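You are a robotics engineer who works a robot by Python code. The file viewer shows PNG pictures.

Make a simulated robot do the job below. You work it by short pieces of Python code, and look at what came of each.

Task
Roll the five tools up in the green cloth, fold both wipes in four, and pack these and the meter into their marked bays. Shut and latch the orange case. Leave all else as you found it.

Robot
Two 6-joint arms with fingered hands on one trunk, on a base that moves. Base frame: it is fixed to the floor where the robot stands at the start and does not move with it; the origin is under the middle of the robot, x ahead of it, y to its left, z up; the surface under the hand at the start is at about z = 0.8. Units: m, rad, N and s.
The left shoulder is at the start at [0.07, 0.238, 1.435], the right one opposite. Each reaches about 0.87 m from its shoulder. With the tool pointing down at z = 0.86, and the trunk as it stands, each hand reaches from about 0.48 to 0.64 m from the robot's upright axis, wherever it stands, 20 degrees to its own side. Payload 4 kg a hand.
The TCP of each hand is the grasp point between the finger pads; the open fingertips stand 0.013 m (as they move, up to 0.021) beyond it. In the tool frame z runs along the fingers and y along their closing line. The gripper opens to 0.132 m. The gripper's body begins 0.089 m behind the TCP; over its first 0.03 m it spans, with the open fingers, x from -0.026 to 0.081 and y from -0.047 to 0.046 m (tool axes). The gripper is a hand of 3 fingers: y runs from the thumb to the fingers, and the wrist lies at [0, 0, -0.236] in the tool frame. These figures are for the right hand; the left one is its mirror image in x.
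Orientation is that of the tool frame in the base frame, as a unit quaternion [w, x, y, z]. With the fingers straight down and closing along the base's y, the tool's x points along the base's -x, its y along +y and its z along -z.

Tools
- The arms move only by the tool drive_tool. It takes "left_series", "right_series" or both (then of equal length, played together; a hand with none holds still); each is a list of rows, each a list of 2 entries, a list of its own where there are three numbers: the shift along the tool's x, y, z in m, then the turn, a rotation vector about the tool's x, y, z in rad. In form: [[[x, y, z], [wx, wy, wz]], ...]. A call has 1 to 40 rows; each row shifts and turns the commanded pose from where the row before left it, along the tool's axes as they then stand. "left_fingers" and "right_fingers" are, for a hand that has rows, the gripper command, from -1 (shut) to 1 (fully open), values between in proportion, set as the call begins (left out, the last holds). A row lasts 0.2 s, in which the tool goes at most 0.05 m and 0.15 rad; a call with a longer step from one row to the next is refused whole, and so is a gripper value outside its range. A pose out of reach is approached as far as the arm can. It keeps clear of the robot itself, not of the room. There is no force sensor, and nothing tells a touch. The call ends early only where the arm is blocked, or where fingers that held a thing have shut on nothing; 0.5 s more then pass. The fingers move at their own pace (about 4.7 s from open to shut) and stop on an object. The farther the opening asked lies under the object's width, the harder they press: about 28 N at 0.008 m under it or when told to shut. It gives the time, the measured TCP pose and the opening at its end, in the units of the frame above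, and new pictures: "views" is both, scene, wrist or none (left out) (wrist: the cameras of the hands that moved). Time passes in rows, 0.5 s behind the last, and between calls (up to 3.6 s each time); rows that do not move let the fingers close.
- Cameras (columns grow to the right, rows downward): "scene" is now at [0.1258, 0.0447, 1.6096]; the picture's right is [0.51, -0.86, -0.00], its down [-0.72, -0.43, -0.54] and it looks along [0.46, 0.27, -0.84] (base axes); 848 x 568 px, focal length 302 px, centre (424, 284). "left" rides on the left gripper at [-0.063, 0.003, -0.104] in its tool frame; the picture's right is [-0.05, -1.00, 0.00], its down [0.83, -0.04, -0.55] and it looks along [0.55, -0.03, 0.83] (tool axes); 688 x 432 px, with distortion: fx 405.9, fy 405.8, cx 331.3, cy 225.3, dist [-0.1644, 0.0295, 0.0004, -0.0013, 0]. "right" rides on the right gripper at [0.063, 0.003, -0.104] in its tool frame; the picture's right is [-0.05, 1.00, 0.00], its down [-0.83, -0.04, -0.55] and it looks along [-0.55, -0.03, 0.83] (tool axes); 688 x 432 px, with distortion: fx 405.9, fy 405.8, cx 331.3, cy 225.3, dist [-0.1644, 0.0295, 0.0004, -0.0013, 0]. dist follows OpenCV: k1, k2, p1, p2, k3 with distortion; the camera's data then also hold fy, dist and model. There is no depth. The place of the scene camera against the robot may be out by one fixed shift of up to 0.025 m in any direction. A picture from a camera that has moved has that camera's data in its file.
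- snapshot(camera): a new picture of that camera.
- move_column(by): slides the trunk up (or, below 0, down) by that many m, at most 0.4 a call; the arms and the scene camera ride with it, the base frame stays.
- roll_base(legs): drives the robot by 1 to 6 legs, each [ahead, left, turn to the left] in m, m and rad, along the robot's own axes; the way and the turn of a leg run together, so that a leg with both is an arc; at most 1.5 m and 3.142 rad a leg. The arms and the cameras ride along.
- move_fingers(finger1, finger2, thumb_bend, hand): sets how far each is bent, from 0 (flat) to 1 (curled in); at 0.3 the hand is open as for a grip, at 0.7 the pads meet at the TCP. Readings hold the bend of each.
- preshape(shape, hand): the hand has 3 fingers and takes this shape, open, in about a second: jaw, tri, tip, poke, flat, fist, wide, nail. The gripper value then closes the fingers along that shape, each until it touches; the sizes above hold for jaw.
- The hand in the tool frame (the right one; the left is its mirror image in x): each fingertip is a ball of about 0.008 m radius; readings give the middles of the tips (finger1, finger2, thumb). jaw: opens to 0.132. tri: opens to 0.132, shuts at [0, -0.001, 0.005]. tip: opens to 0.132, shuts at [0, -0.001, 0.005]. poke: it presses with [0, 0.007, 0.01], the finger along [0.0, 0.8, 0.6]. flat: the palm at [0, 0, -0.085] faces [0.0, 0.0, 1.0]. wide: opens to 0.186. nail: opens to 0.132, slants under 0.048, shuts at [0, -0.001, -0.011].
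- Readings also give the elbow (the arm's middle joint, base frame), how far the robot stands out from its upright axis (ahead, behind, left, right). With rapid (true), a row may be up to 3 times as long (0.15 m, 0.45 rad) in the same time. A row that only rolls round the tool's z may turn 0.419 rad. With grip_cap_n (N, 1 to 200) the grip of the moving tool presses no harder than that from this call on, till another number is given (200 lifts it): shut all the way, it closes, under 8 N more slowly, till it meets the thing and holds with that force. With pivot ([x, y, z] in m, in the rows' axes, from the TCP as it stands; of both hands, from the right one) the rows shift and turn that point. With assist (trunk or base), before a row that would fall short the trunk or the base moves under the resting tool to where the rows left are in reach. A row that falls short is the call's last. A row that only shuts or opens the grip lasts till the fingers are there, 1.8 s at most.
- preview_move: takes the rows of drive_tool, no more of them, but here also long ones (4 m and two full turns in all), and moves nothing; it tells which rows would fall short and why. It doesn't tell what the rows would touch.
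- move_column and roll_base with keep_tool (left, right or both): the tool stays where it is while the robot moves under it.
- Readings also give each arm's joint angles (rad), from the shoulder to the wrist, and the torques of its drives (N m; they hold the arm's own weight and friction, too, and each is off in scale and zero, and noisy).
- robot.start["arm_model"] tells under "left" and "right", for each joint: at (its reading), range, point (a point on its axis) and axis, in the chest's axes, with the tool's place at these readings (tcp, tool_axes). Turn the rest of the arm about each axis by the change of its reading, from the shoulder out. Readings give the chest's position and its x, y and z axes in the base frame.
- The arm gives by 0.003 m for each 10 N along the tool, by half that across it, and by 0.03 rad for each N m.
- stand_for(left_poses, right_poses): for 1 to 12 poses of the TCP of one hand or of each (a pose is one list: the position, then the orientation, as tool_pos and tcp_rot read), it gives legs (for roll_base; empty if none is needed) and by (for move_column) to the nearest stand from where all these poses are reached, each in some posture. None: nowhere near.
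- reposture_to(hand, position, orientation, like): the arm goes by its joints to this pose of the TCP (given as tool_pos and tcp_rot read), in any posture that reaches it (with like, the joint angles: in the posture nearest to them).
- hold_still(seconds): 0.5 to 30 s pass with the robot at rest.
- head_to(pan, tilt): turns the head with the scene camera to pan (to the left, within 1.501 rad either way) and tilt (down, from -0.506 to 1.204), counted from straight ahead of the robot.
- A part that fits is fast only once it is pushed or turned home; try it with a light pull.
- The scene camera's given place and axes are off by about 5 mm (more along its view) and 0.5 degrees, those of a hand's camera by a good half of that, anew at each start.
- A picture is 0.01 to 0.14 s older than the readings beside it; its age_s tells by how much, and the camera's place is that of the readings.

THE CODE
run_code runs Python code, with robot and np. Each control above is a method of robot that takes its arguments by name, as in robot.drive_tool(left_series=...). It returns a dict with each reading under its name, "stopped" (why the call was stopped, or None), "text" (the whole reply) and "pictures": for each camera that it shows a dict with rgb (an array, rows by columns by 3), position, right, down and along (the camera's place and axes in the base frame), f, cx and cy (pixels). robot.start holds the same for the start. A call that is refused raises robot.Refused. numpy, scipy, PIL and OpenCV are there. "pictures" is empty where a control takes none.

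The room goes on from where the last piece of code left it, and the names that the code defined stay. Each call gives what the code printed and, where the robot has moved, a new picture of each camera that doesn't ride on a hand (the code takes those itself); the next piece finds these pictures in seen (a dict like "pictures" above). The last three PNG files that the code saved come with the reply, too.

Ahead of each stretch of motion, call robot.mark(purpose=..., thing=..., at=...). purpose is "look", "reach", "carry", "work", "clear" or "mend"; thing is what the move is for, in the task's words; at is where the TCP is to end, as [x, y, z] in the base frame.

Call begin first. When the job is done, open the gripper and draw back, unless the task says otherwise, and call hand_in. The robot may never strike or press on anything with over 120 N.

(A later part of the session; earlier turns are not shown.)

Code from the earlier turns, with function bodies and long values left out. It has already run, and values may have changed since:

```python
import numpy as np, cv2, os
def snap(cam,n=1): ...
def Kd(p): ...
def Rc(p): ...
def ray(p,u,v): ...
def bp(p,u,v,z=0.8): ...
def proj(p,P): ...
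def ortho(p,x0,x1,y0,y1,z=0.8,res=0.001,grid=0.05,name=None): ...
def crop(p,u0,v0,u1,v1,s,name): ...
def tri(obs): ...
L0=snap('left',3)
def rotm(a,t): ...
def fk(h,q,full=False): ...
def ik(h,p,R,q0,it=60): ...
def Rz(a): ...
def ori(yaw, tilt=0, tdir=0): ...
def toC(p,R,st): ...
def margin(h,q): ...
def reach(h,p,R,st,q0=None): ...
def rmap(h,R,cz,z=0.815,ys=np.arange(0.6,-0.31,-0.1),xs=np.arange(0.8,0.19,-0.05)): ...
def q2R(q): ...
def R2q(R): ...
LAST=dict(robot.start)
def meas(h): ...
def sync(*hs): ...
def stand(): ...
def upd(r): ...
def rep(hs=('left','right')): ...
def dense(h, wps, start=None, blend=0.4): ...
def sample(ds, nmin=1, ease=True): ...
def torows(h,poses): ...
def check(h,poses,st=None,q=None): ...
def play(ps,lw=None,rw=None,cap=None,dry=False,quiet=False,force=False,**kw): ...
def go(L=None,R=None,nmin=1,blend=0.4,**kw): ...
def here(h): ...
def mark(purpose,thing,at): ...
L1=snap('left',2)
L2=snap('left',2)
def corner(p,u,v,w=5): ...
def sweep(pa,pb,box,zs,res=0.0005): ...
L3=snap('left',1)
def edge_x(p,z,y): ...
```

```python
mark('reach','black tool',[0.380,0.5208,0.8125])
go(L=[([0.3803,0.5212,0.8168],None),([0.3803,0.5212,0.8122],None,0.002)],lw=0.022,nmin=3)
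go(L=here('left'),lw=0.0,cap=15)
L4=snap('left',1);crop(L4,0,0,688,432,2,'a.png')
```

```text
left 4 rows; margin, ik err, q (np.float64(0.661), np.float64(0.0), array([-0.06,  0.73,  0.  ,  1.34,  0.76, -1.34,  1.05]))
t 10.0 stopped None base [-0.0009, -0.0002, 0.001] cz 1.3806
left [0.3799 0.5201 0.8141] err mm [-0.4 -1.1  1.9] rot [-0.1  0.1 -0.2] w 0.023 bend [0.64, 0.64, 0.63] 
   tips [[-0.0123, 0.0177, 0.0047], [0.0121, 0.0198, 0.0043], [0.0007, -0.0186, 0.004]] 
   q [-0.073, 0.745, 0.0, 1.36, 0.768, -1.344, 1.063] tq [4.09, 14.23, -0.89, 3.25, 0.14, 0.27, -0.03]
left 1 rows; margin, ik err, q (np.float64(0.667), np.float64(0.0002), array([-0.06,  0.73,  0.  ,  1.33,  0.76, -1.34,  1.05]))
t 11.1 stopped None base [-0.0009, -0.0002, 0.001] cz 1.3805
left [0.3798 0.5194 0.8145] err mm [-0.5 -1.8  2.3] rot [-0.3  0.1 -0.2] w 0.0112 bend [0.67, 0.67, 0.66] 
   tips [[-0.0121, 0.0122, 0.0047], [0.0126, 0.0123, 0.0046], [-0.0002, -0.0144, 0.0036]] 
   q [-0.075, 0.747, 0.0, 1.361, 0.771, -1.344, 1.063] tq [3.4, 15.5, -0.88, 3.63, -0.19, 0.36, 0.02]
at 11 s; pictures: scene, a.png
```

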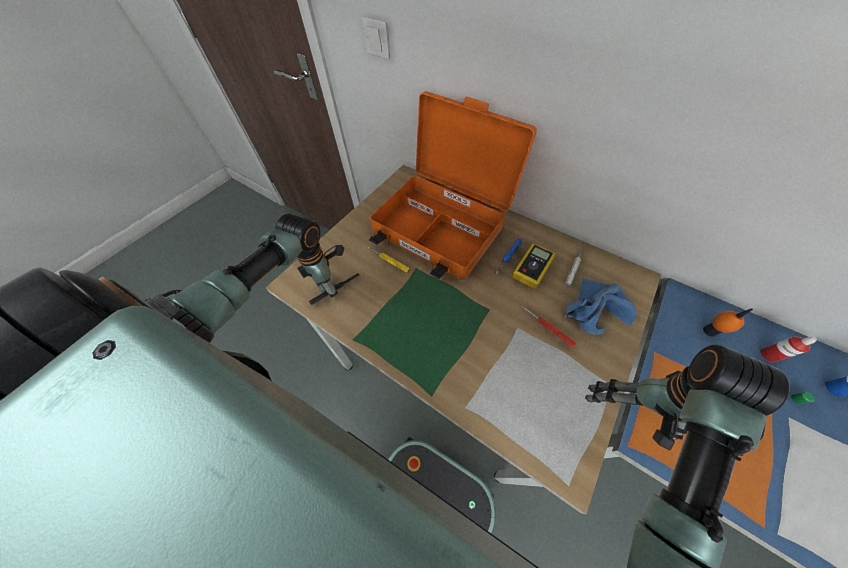

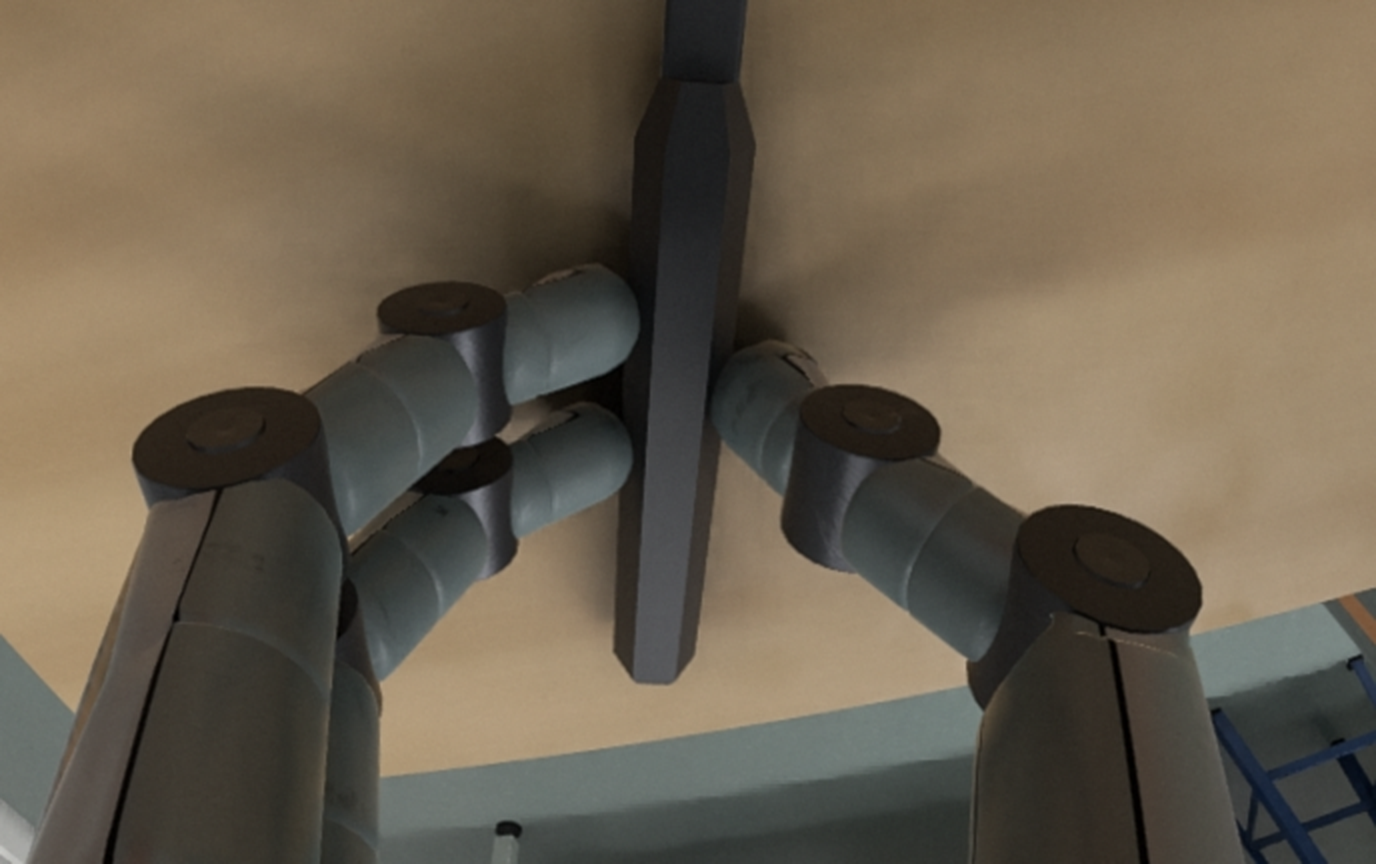

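```python
mark('carry','black tool',[0.4574,0.2463,0.817])
go(L=[([0.380,0.521,0.83],None,0.01),([0.383,0.51,0.865],None,0.03),([0.4574,0.2563,0.86],ori(-94),0.04),([0.4574,0.2463,0.835],None,0.02)])
L5=snap('left',1);crop(L5,0,0,688,432,2,'a.png')
```

```text
left 16 rows; margin, ik err, q (np.float64(0.255), np.float64(0.0002), array([ 0.13,  0.02,  0.  ,  1.55,  0.02, -1.68, -0.07]))
t 15.2 stopped None base [-0.0009, -0.0002, 0.001] cz 1.3805
left [0.4568 0.2455 0.8361] err mm [-0.6 -0.8  1.1] rot [0.1 0.1 0. ] w 0.0106 bend [0.67, 0.67, 0.66] 
   tips [[-0.0121, 0.0122, 0.0047], [0.0126, 0.0123, 0.0046], [-0.0002, -0.0144, 0.0036]] 
   q [0.12, 0.021, 0.0, 1.569, 0.019, -1.688, -0.072] tq [6.19, 1.02, -0.92, 6.43, 0.16, 0.12, -0.01]
at 15 s; pictures: scene, a.png
```

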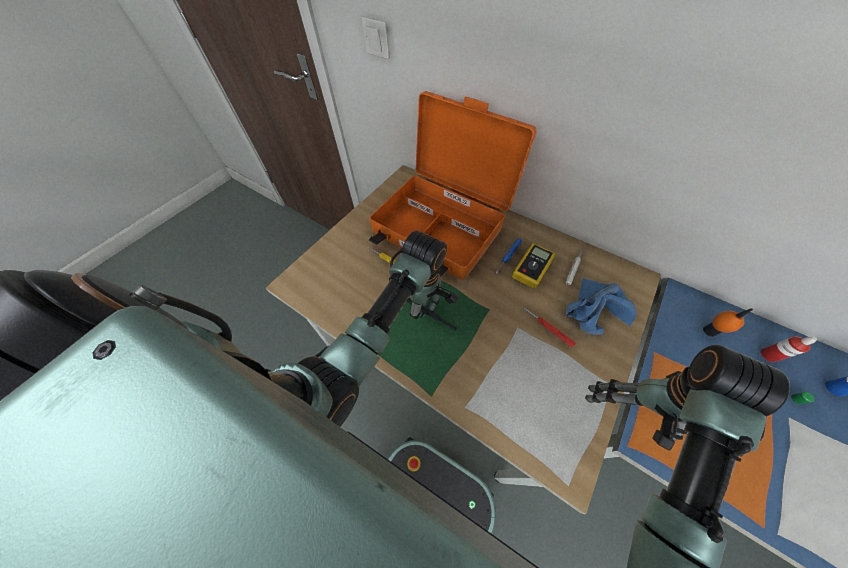

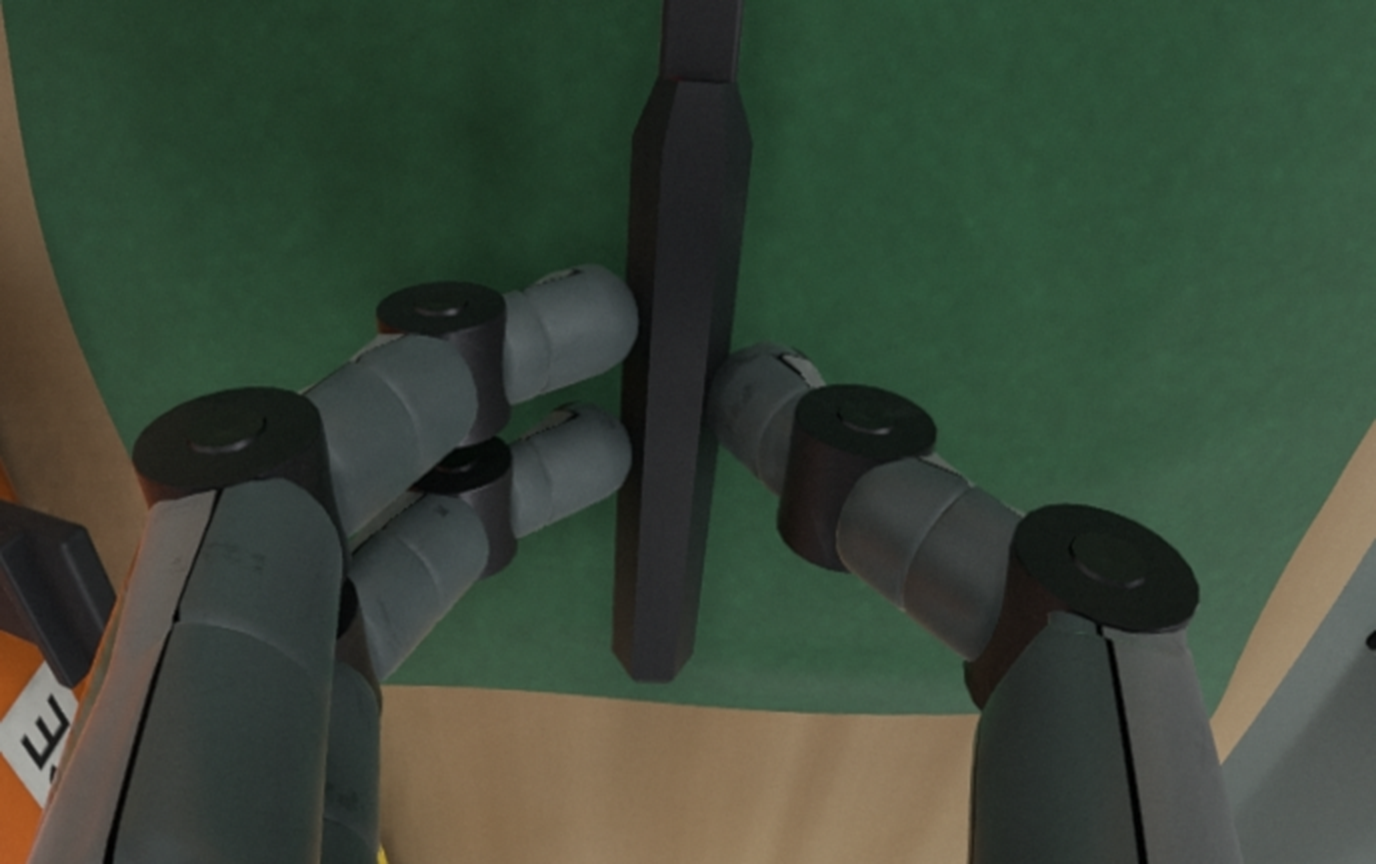

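```python
def toolpt(p,h,u,v,xt):
    # back-project a hand picture's pixel onto the tool plane x=xt
    sg=-1 if h=='left' else 1
    C=np.array([0.063*sg,0.003,-0.104]); K,d=Kd(p)
    x=cv2.undistortPointsIter(np.array([[[u,v]]],float),K,d,None,None,(3,50,1e-9))[0,0]
    A=np.array([[-0.053,-0.9986,0],[0.83,-0.044,-0.556],[0.555,-0.0296,0.831]]) if h=='left' else np.array([[-0.053,0.9986,0],[-0.83,-0.044,-0.556],[-0.555,-0.0296,0.831]])
    r=A.T@[x[0],x[1],1]; return (C+r*(xt-C[0])/r[0]).round(4)
for nm,p,pts in(('open',L0,dict(dip=(108,322),pip=(35,472),tdip=(1195,447),tpip=(1237,600))),('w45',L2,dict(dip=(317,309),dipo=(251,315),pip=(108,450),pipo=(13,470),tdip=(971,432),tdipo=(1041,447),tpip=(1203,594),tpipo=(1294,620))),('w11',L4,dict(dip=(441,307),dipo=(378,312),pip=(226,438),pipo=(133,456),tdip=(871,420),tdipo=(940,435),tpip=(1108,567),tpipo=(1201,590)))):
    print(nm,{k:toolpt(p,'left',u/2,v/2,-0.022 if k[0]!='t' else -0.010).tolist() for k,(u,v) in pts.items()})
print('latch corner',bp(L5,116/2,603/2,0.83),bp(L5,116/2,603/2,0.84))
```

```text
open {'dip': [-0.022, 0.0687, -0.0196], 'pip': [-0.022, 0.0574, -0.0505], 'tdip': [-0.01, -0.0734, -0.0179], 'tpip': [-0.01, -0.0609, -0.0483]}
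w45 {'dip': [-0.022, 0.0431, -0.0148], 'dipo': [-0.022, 0.0507, -0.017], 'pip': [-0.022, 0.0521, -0.0465], 'pipo': [-0.022, 0.0599, -0.0504], 'tdip': [-0.01, -0.04, -0.0171], 'tdipo': [-0.01, -0.0488, -0.0199], 'tpip': [-0.01, -0.057, -0.0473], 'tpipo': [-0.01, -0.0664, -0.0514]}
w11 {'dip': [-0.022, 0.0279, -0.0132], 'dipo': [-0.022, 0.0352, -0.0152], 'pip': [-0.022, 0.0414, -0.0437], 'pipo': [-0.022, 0.049, -0.0473], 'tdip': [-0.01, -0.0269, -0.0154], 'tdipo': [-0.01, -0.0354, -0.0182], 'tpip': [-0.01, -0.0474, -0.0432], 'tpipo': [-0.01, -0.0571, -0.0467]}
latch corner [0.57091522 0.29323707 0.83      ] [0.56053306 0.28328811 0.84      ]
at 15 s; pictures: none, as the robot has not moved
```

```python
sync('left')
go(L=[([0.4574,0.2463,0.8165],None,0.008)])
mark('clear','black tool',[0.4574,0.2463,0.86])
go(L=here('left'),lw=0.030,quiet=True)
L6=snap('left',1)
mark('reach','yellow tool',[0.565,0.427,0.814])
go(L=[([0.4574,0.2463,0.865],None,0.025),([0.53,0.40,0.885],None,0.045),([0.56,0.427,0.86],ori(-94,3,-4),0.03)])
L7=snap('left',2);crop(L7,0,0,688,432,2,'a.png'); ortho(L7,0.48,0.66,0.34,0.58,z=0.809,res=0.00025,grid=0.02,name='b.png')
```

```text
left 4 rows; margin, ik err, q (np.float64(0.334), np.float64(0.0001), array([ 0.13,  0.02,  0.  ,  1.49,  0.02, -1.62, -0.07]))
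t 16.4 stopped None base [-0.0009, -0.0002, 0.001] cz 1.3805
left [0.4574 0.2461 0.8158] err mm [ 0.  -0.2 -0.7] rot [0. 0. 0.] w 0.0106 bend [0.67, 0.67, 0.66] 
   tips [[-0.0121, 0.0122, 0.0047], [0.0126, 0.0123, 0.0046], [-0.0002, -0.0144, 0.0036]] 
   q [0.122, 0.021, 0.0, 1.501, 0.019, -1.623, -0.072] tq [6.12, -0.14, -0.96, 6.34, 0.02, 0.15, 0.01]
left 9 rows; margin, ik err, q (np.float64(0.237), np.float64(0.0001), array([ 0.51,  0.38,  0.  ,  0.99,  0.34, -1.48, -0.28]))
t 20.5 stopped None base [-0.0009, -0.0002, 0.001] cz 1.3805
left [0.5602 0.4265 0.8601] err mm [ 0.2 -0.5  0.1] rot [ 0.  -0.2  0. ] w 0.0288 bend [0.61, 0.61, 0.61] 
   tips [[-0.0125, 0.0232, 0.0055], [0.0127, 0.0227, 0.0054], [-0.0001, -0.0233, 0.0046]] 
   q [0.492, 0.379, 0.0, 1.025, 0.347, -1.492, -0.264] tq [9.32, 7.67, -0.9, 6.1, 0.03, 0.09, 0.03]
at 21 s; pictures: scene, a.png, b.png
```

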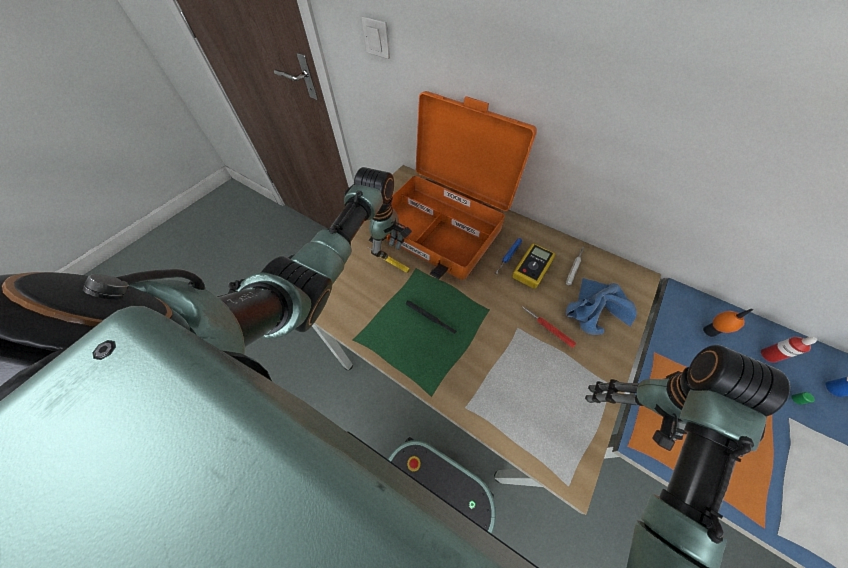

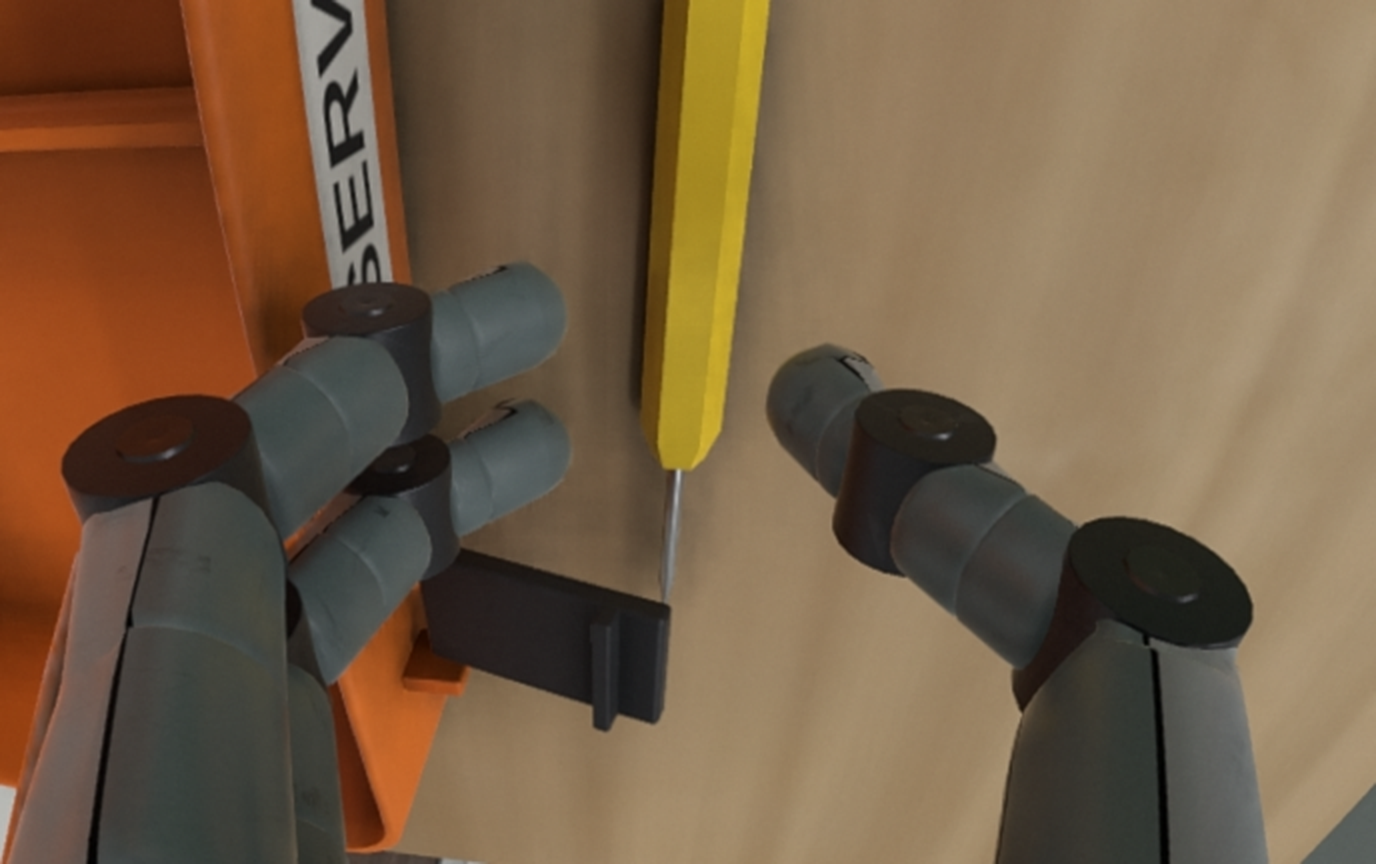

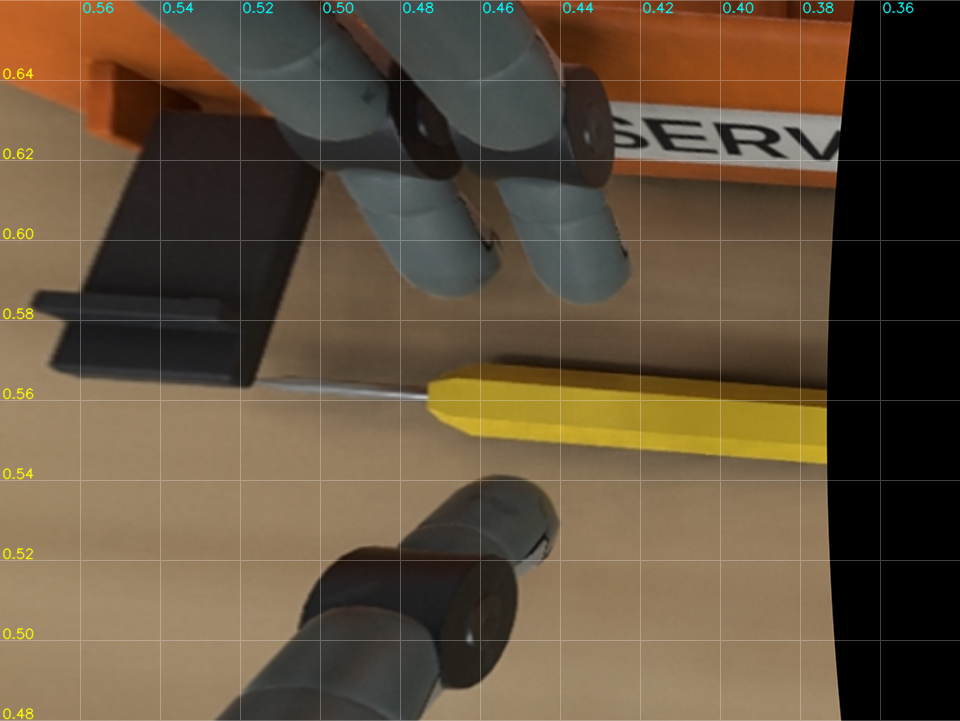

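```python
sync('left')
go(L=[([0.5572,0.42,0.835],ori(-94.3,3,-4),0.02),([0.5572,0.42,0.8150],None,0.009)],quiet=True)
go(L=here('left'),lw=0.0,cap=15)
L8=snap('left',1);crop(L8,0,0,688,432,2,'a.png')
print(bp(L6,340,300,0.808))
ortho(L6,0.40,0.53,0.16,0.38,z=0.809,res=0.00025,grid=0.02,name='b.png')
```

```text
left 1 rows; margin, ik err, q (np.float64(0.668), np.float64(0.0001), array([ 0.53,  0.33,  0.  ,  0.82,  0.31, -1.34, -0.31]))
t 23.4 stopped None base [-0.0009, -0.0002, 0.001] cz 1.3805
left [0.5573 0.4193 0.8157] err mm [ 0.1 -0.7  0.7] rot [ 0.  -0.  -0.2] w 0.0115 bend [0.66, 0.67, 0.66] 
   tips [[-0.0115, 0.0144, 0.0061], [0.0125, 0.0149, 0.0048], [-0.0001, -0.0157, 0.004]] 
   q [0.518, 0.339, 0.0, 0.853, 0.312, -1.354, -0.304] tq [8.73, 7.0, -0.81, 5.33, 0.24, 0.49, -0.01]
[0.45519315 0.29328045 0.808     ]
at 23 s; pictures: scene, a.png, b.png
```

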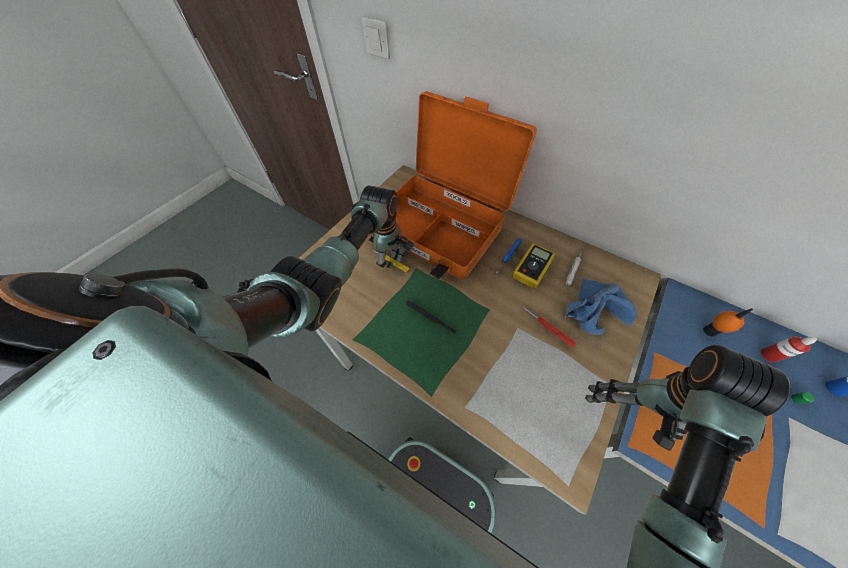

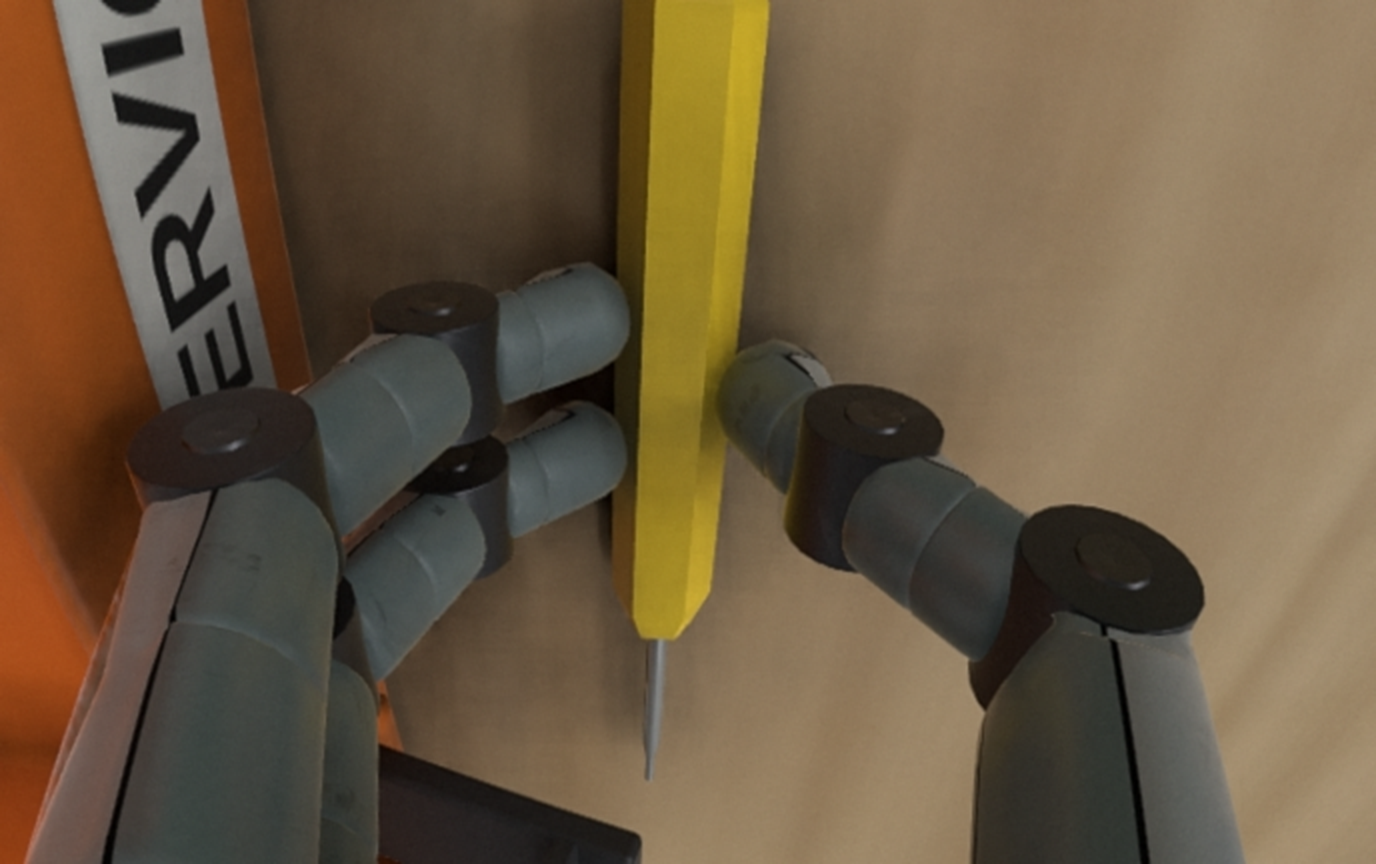

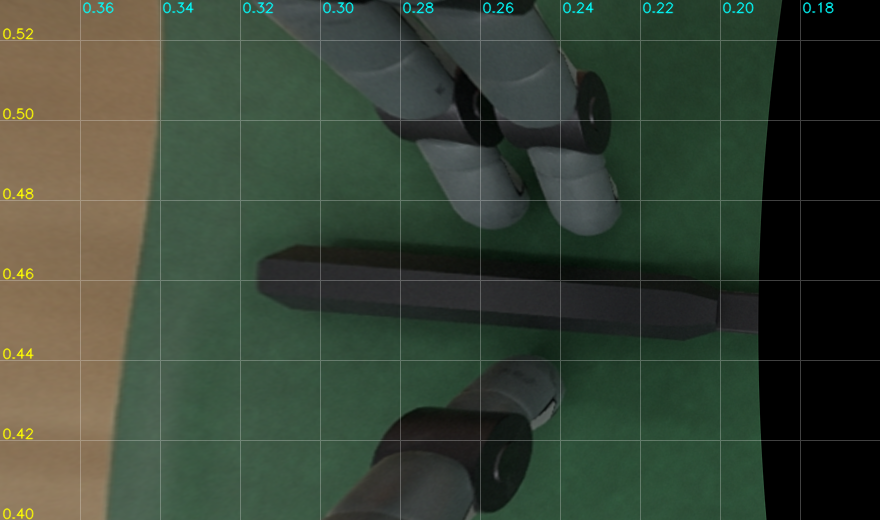

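```python
mark('carry','yellow tool',[0.4898,0.21,0.8165])
go(L=[([0.555,0.419,0.822],None,0.007),([0.53,0.39,0.835],None,0.02),([0.495,0.24,0.855],None,0.045),([0.4898,0.21,0.838],None,0.02),([0.4898,0.21,0.8165],None,0.009)])
mark('clear','yellow tool',[0.45,0.33,0.95])
go(L=here('left'),lw=0.022,quiet=True)
L9=snap('left',1)
go(L=[([0.4898,0.21,0.86],None,0.02),([0.44,0.34,0.95],ori(-80),0.045)])
S2=snap('scene',4);L10=snap('left',1)
crop(L9,0,0,688,432,2,'a.png');ortho(S2,0.25,0.68,0.05,0.62,z=0.807,res=0.0005,grid=0.02,name='b.png')
```

```text
left 12 rows; margin, ik err, q (np.float64(0.332), np.float64(0.0001), array([ 0.19, -0.07,  0.  ,  1.4 , -0.06, -1.55, -0.07]))
t 25.4 stopped stopped in row 7 (left hand): the held thing left the tool; the commanded pose is now the measured one base [-0.0009, -0.0002, 0.001] cz 1.3805
left [0.499  0.2575 0.8523] err mm [ 9.2 47.5 35.8] rot [-0.1 -0.1 -0.1] w 0.0 bend [0.72, 0.72, 0.7] 
   tips [[-0.0118, 0.0031, 0.0046], [0.0117, 0.0022, 0.0057], [0.0001, -0.0041, 0.0027]] 
   q [0.215, 0.054, 0.0, 1.499, 0.058, -1.658, -0.08] tq [7.78, 1.62, -0.97, 6.08, 0.17, 0.11, -0.03]
time_s: 25.4
left_tool_pos: [0.499, 0.2575, 0.8523]
left_tcp_rot: [0.02, 0.733, 0.679, 0.018]
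left_width: 0.0
left_shape: jaw
left_bend: [0.72, 0.72, 0.7]
left_fingertips: [[-0.0118, 0.0031, 0.0046], [0.0117, 0.0022, 0.0057], [0.0001, -0.0041, 0.0027]]
left_joint angles: [0.215, 0.054, 0.0, 1.499, 0.058, -1.658, -0.08]
left_joint torques: [7.78, 1.62, -0.97, 6.08, 0.17, 0.11, -0.03]
left_elbow: [0.167, 0.255, 1.075]
right_tool_pos: [0.4326, -0.2375, 0.9015]
right_tcp_rot: [-0.002, 0.0, 1.0, -0.002]
right_width: 0.1318
right_shape: jaw
right_bend: [0.3, 0.3, 0.3]
right_fingertips: [[0.012, 0.07
Traceback (most recent call last):
  File "code18", line 3, in <module>
    go(L=[([0.555,0.419,0.822],None,0.007),([0.53,0.39,0.835],None,0.02),([0.495,0.24,0.855],None,0.045),([0.4898,0.21,0.838],None,0.02),([0.4898,0.21,0.8165],None,0.009)])
    ~~^^^^^^^^^^^^^^^^^^^^^^^^^^^^^^^^^^^^^^^^^^^^^^^^^^^^^^^^^^^^^^^^^^^^^^^^^^^^^^^^^^^^^^^^^^^^^^^^^^^^^^^^^^^^^^^^^^^^^^^^^^^^^^^^^^^^^^^^^^^^^^^^^^^^^^^^^^^^^^^^^^^^^^
  File "code7", line 81, in go
    return play(sample(ds,nmin),**kw)
  File "code7", line 77, in play
    if r['stopped']: print(r['text'][:600]); raise RuntimeError('stopped')
                                             ^^^^^^^^^^^^^^^^^^^^^^^^^^^^^
RuntimeError: stopped
at 25 s; pictures: scene
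```

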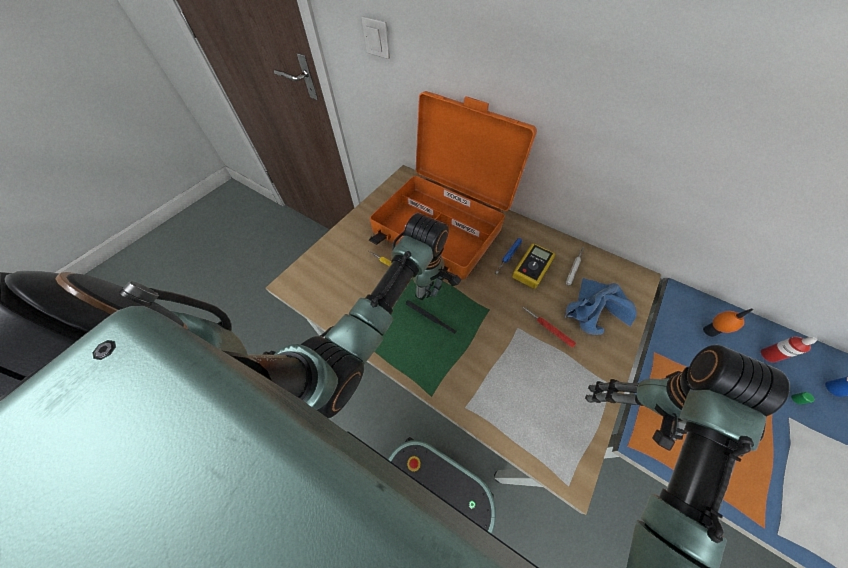

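```python
sync('left')
L9=snap('left',2);S2=snap('scene',4)
crop(L9,0,0,688,432,2,'a.png');ortho(L9,0.42,0.66,0.25,0.56,z=0.809,res=0.00025,grid=0.02,name='b.png')
print(LAST['text'][-900:])
```

```text
bow: [0.167, 0.255, 1.075]
right_tool_pos: [0.4326, -0.2375, 0.9015]
right_tcp_rot: [-0.002, 0.0, 1.0, -0.002]
right_width: 0.1318
right_shape: jaw
right_bend: [0.3, 0.3, 0.3]
right_fingertips: [[0.012, 0.0743, 0.0042], [-0.0128, 0.0745, 0.0049], [0.0003, -0.0744, 0.0042]]
right_joint angles: [0.073, -0.002, 0.0, 1.834, -0.003, -1.908, -1.571]
right_joint torques: [12.73, 0.59, -0.08, 5.16, 0.08, -0.07, -0.06]
right_elbow: [0.123, -0.237, 1.063]
left joints allow a turn about the tool's z of: [2.793, -2.967]
trunk travel left (down, up): [-0.826, 0.114]
robot x, y, heading: [-0.0009, -0.0002, 0.001]
stands out: [0.54, 0.24, 0.3, 0.32]
chest position: [0.0031, 0.0008, 1.3805]
chest axes: [[1.0, 0.0001, -0.0023], [-0.0001, 1.0, -0.0006], [0.0023, 0.0006, 1.0]]
head pan, tilt: [0.534, 1.0]
stopped in row 7 (left hand): the held thing left the tool; the commanded pose is now the measured one
at 25 s; pictures: a.png, b.png
```

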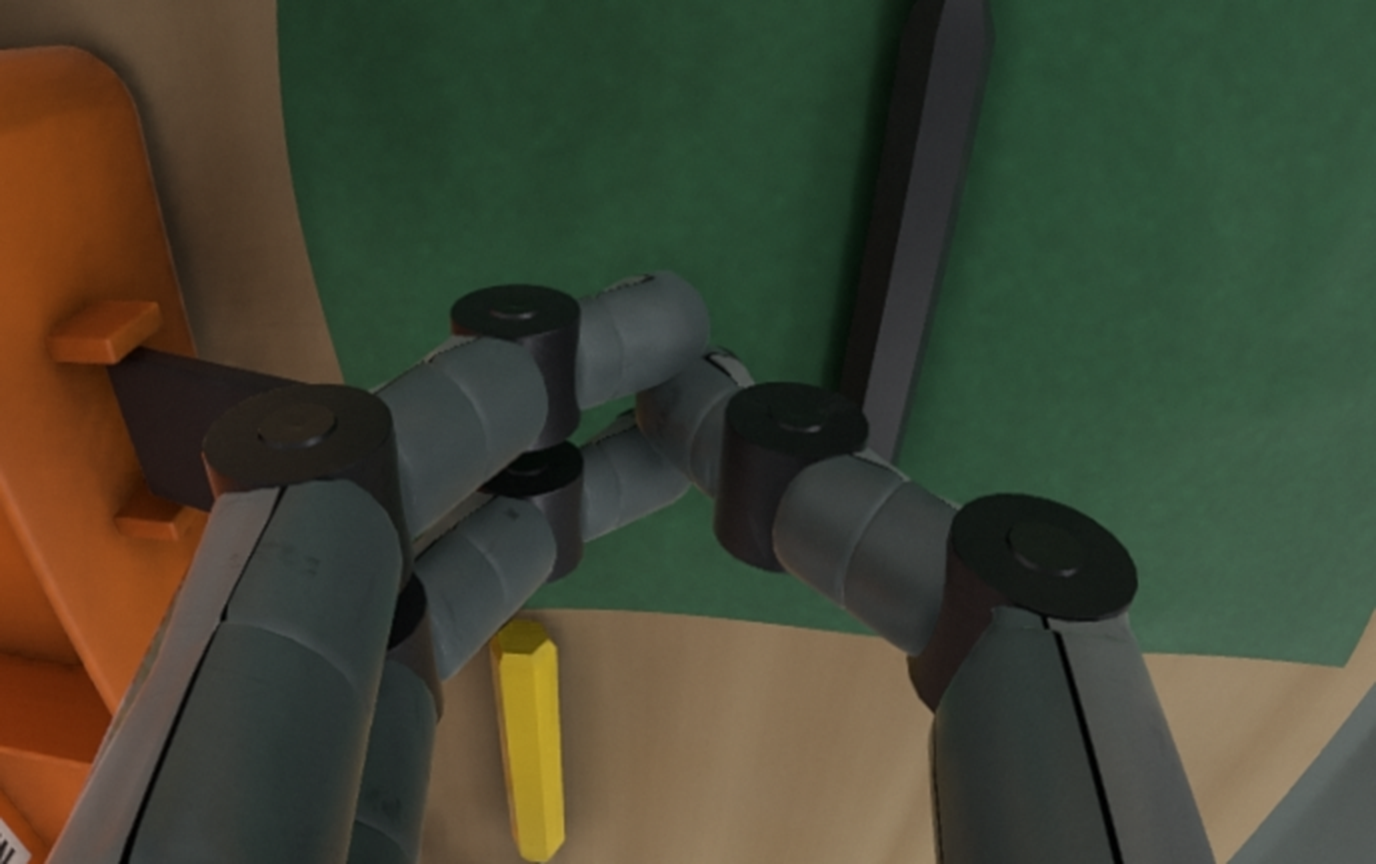

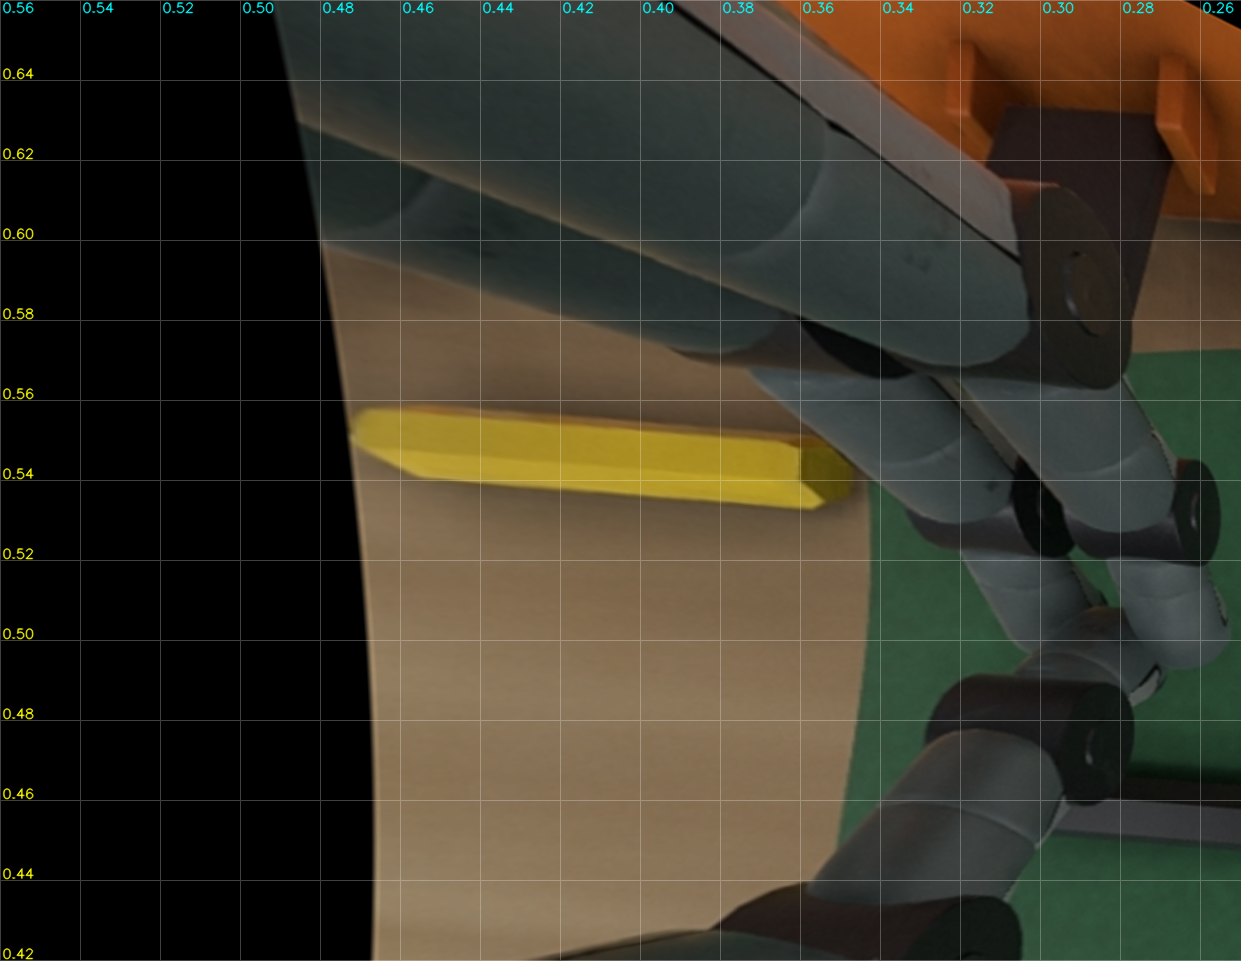

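```python
mark('mend','yellow tool',[0.546,0.41,0.812])
go(L=[([0.51,0.33,0.895],ori(-94.5),0.045),([0.53,0.41,0.895],None,0.04)],lw=0.03,quiet=True)
upd(robot.preshape(shape='nail',hand='left'));rep(['left'])
sync('left')
go(L=[([0.535,0.41,0.89],None,0.003),([0.546,0.41,0.84],None,0.007)],lw=0.029,nmin=16)
L10=snap('left',2)
crop(L10,0,0,688,432,2,'a.png');ortho(L10,0.48,0.64,0.33,0.52,z=0.809,res=0.00025,grid=0.02,name='b.png')
```

```text
t 27.8 stopped None base [-0.0009, -0.0002, 0.001] cz 1.3805
left [0.5297 0.4101 0.8953] err mm [-0.3  0.1  0.3] rot [ 0.1 -0.2  0. ] w 0.1318 bend [0.31, 0.31, 0.32] 
   tips [[-0.0117, 0.0712, 0.0058], [0.0116, 0.0707, 0.0053], [-0.0007, -0.0746, 0.0052]] 
   q [0.401, 0.4, 0.0, 1.278, 0.37, -1.691, -0.192] tq [8.78, 7.87, -0.78, 5.85, 0.09, 0.14, -0.01]
left 16 rows; margin, ik err, q (np.float64(0.324), np.float64(0.0001), array([ 0.49,  0.34,  0.  ,  0.98,  0.3 , -1.49, -0.26]))
t 33.3 stopped None base [-0.0009, -0.0002, 0.001] cz 1.3805
left [0.5467 0.4095 0.8395] err mm [ 0.7 -0.5 -0.5] rot [-0.1 -0.1 -0. ] w 0.0304 bend [0.66, 0.66, 0.5] 
   tips [[-0.0126, 0.023, -0.0119], [0.0116, 0.0229, -0.0112], [0.0001, -0.0244, -0.0127]] 
   q [0.482, 0.337, 0.0, 0.998, 0.298, -1.497, -0.258] tq [9.48, 8.32, -0.87, 6.06, 0.11, 0.08, 0.0]
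at 33 s; pictures: scene, a.png, b.png
```

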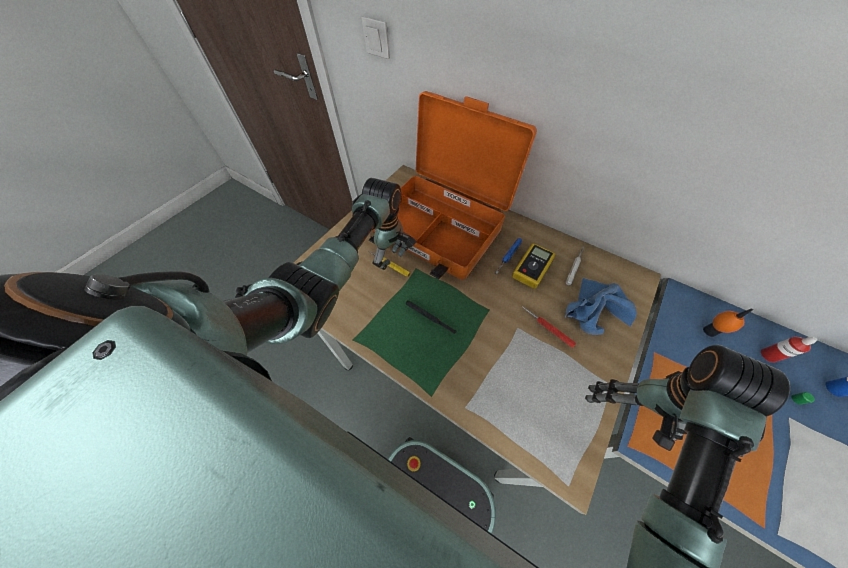

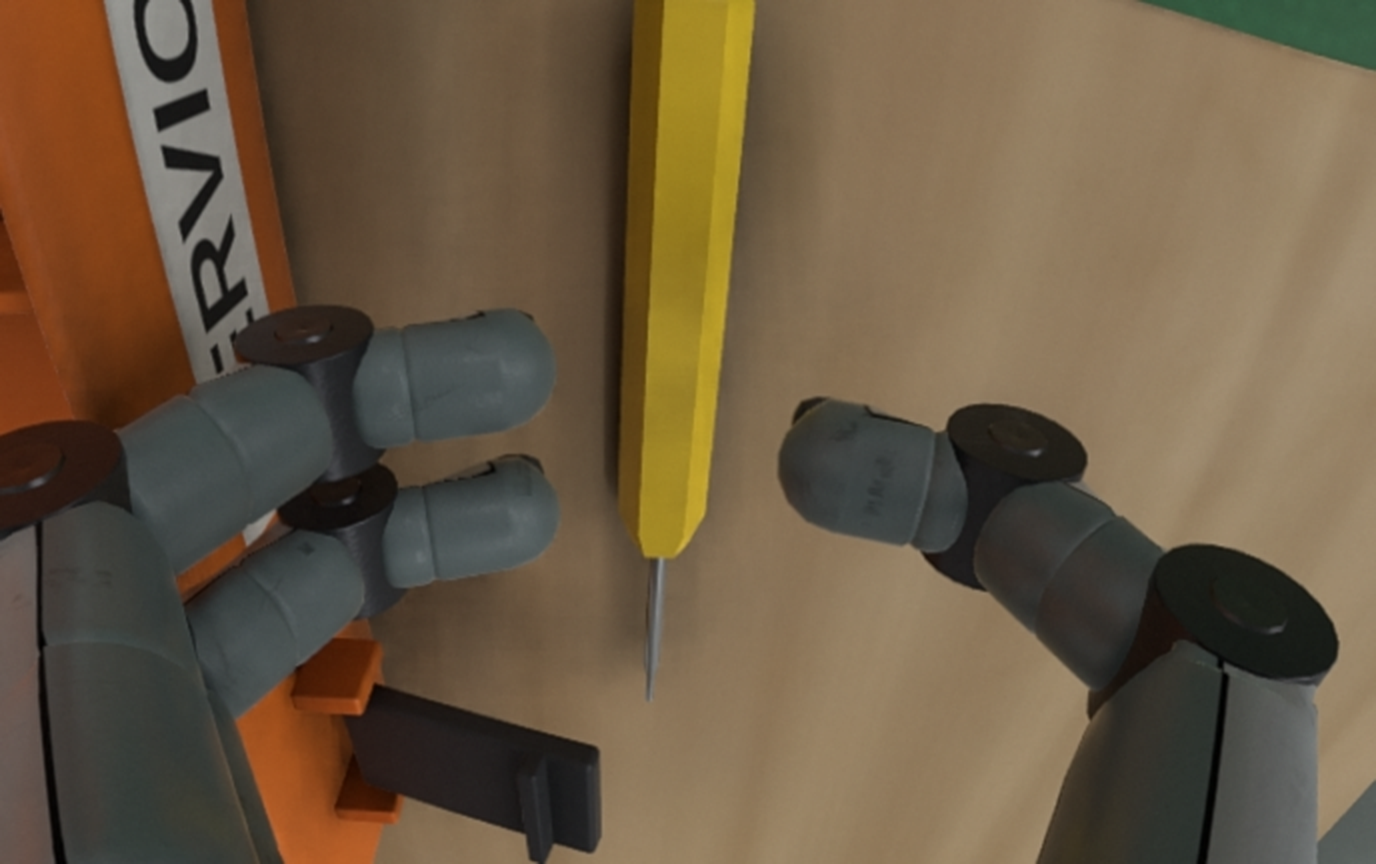

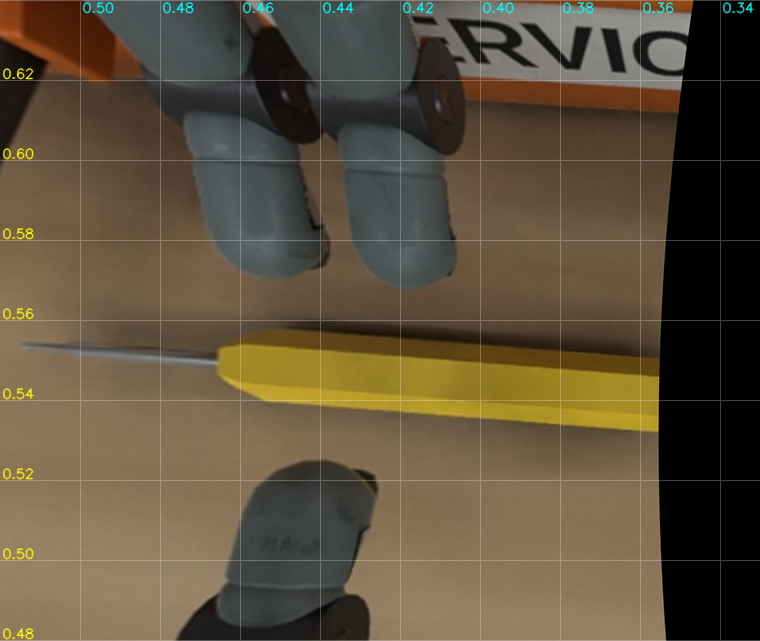

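```python
sync('left')
go(L=[([0.5458,0.41,0.81],ori(-94.2),0.015),([0.5458,0.41,0.7975],None,0.005)])
L11=snap('left',1);crop(L11,0,0,688,432,2,'a.png')
```

```text
left 6 rows; margin, ik err, q (np.float64(0.541), np.float64(0.0001), array([ 0.55,  0.31,  0.  ,  0.75,  0.27, -1.33, -0.3 ]))
t 34.7 stopped None base [-0.0009, -0.0002, 0.001] cz 1.3805
left [0.546  0.4105 0.7976] err mm [0.2 0.5 0.1] rot [-0.3  0.2 -0.3] w 0.0304 bend [0.66, 0.66, 0.5] 
   tips [[-0.0126, 0.023, -0.0119], [0.0116, 0.0229, -0.0112], [0.0001, -0.0244, -0.0127]] 
   q [0.539, 0.311, 0.0, 0.775, 0.276, -1.346, -0.304] tq [9.9, 6.87, -0.89, 5.67, 0.08, 0.1, -0.01]
at 35 s; pictures: scene, a.png
```

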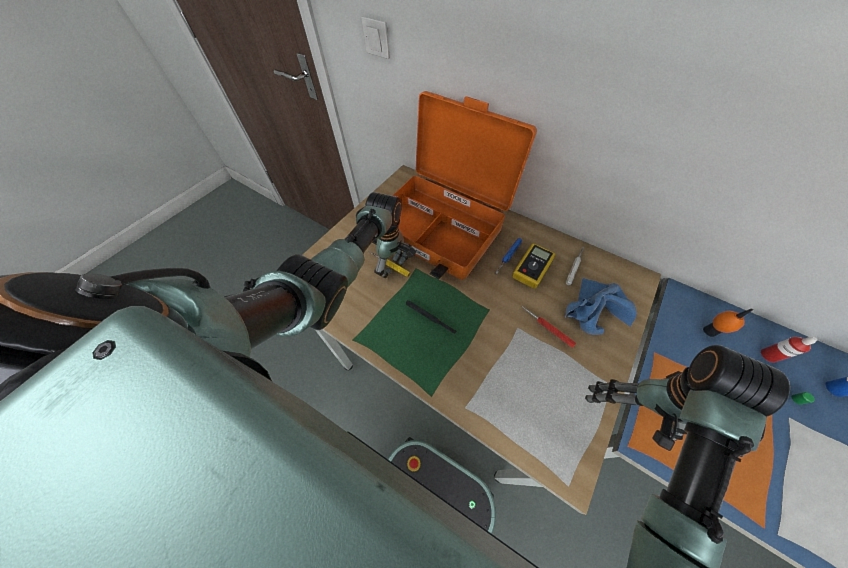

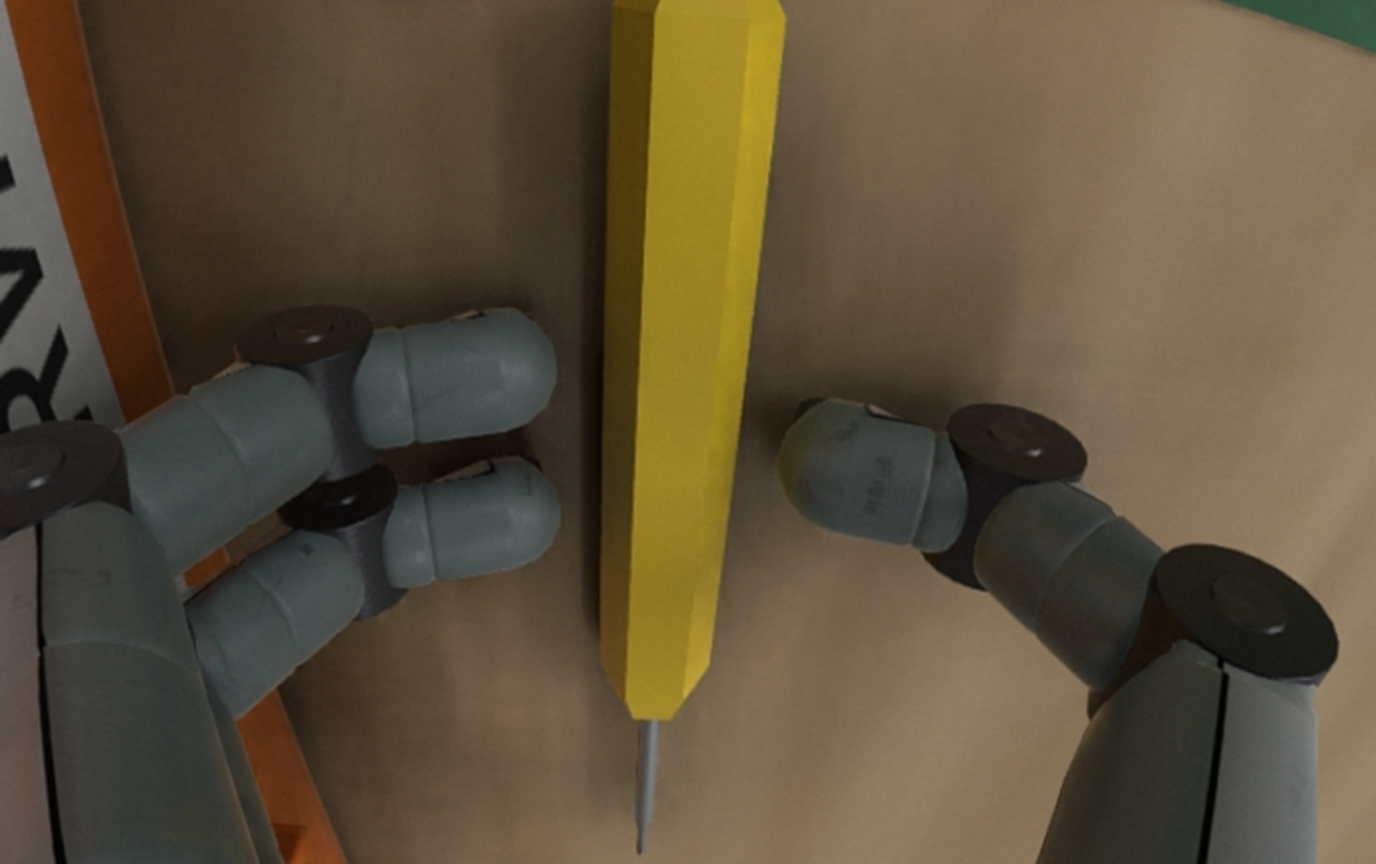

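```python
for a,b in(((650,700),(640,854)),((644,556),(633,718)),((675,557),(671,719)),((619,514),(600,662)),((706,516),(710,664))):
    print(tri([(L10,a[0]/2-.25,a[1]/2-.25),(L11,b[0]/2-.25,b[1]/2-.25)]))
def yw(p,row):
    c=p['rgb'][row].astype(float);s=(c[:,1]-c[:,2])/(c[:,1]+1);i=np.where(s[250:420]>0.55)[0];return i.min()+250,i.max()+250,len(i)
for row in(50,100,150,175,220): a,b=yw(L10,row),yw(L11,row);print(row,a,b,0.9016-0.0419/(b[2]/a[2]-1))
```

```text
(array([0.55351619, 0.51022936, 0.81226631]), [array([-0.6, -0. ]), array([0.7, 0. ])])
(array([0.55266423, 0.45885945, 0.81627017]), [array([-0.1, -0. ]), array([0.2, 0. ])])
(array([0.54630247, 0.45920909, 0.81633776]), [array([-0.3, -0. ]), array([ 0.4, -0. ])])
(array([0.5581338 , 0.45406646, 0.80810642]), [array([-0.4, -0.1]), array([0.6, 0. ])])
(array([0.53954463, 0.45494796, 0.80820588]), [array([-0.2, -0. ]), array([ 0.2, -0. ])])
50 (np.int64(314), np.int64(372), 59) (np.int64(304), np.int64(388), 85) 0.8065192307692307
100 (np.int64(312), np.int64(368), 57) (np.int64(302), np.int64(383), 82) 0.806068
150 (np.int64(310), np.int64(362), 53) (np.int64(301), np.int64(376), 76) 0.8050478260869565
175 (np.int64(309), np.int64(360), 52) (np.int64(300), np.int64(374), 74) 0.8025636363636364
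220 (np.int64(308), np.int64(355), 48) (np.int64(299), np.int64(369), 69) 0.8058285714285713
at 35 s; pictures: none, as the robot has not moved
```

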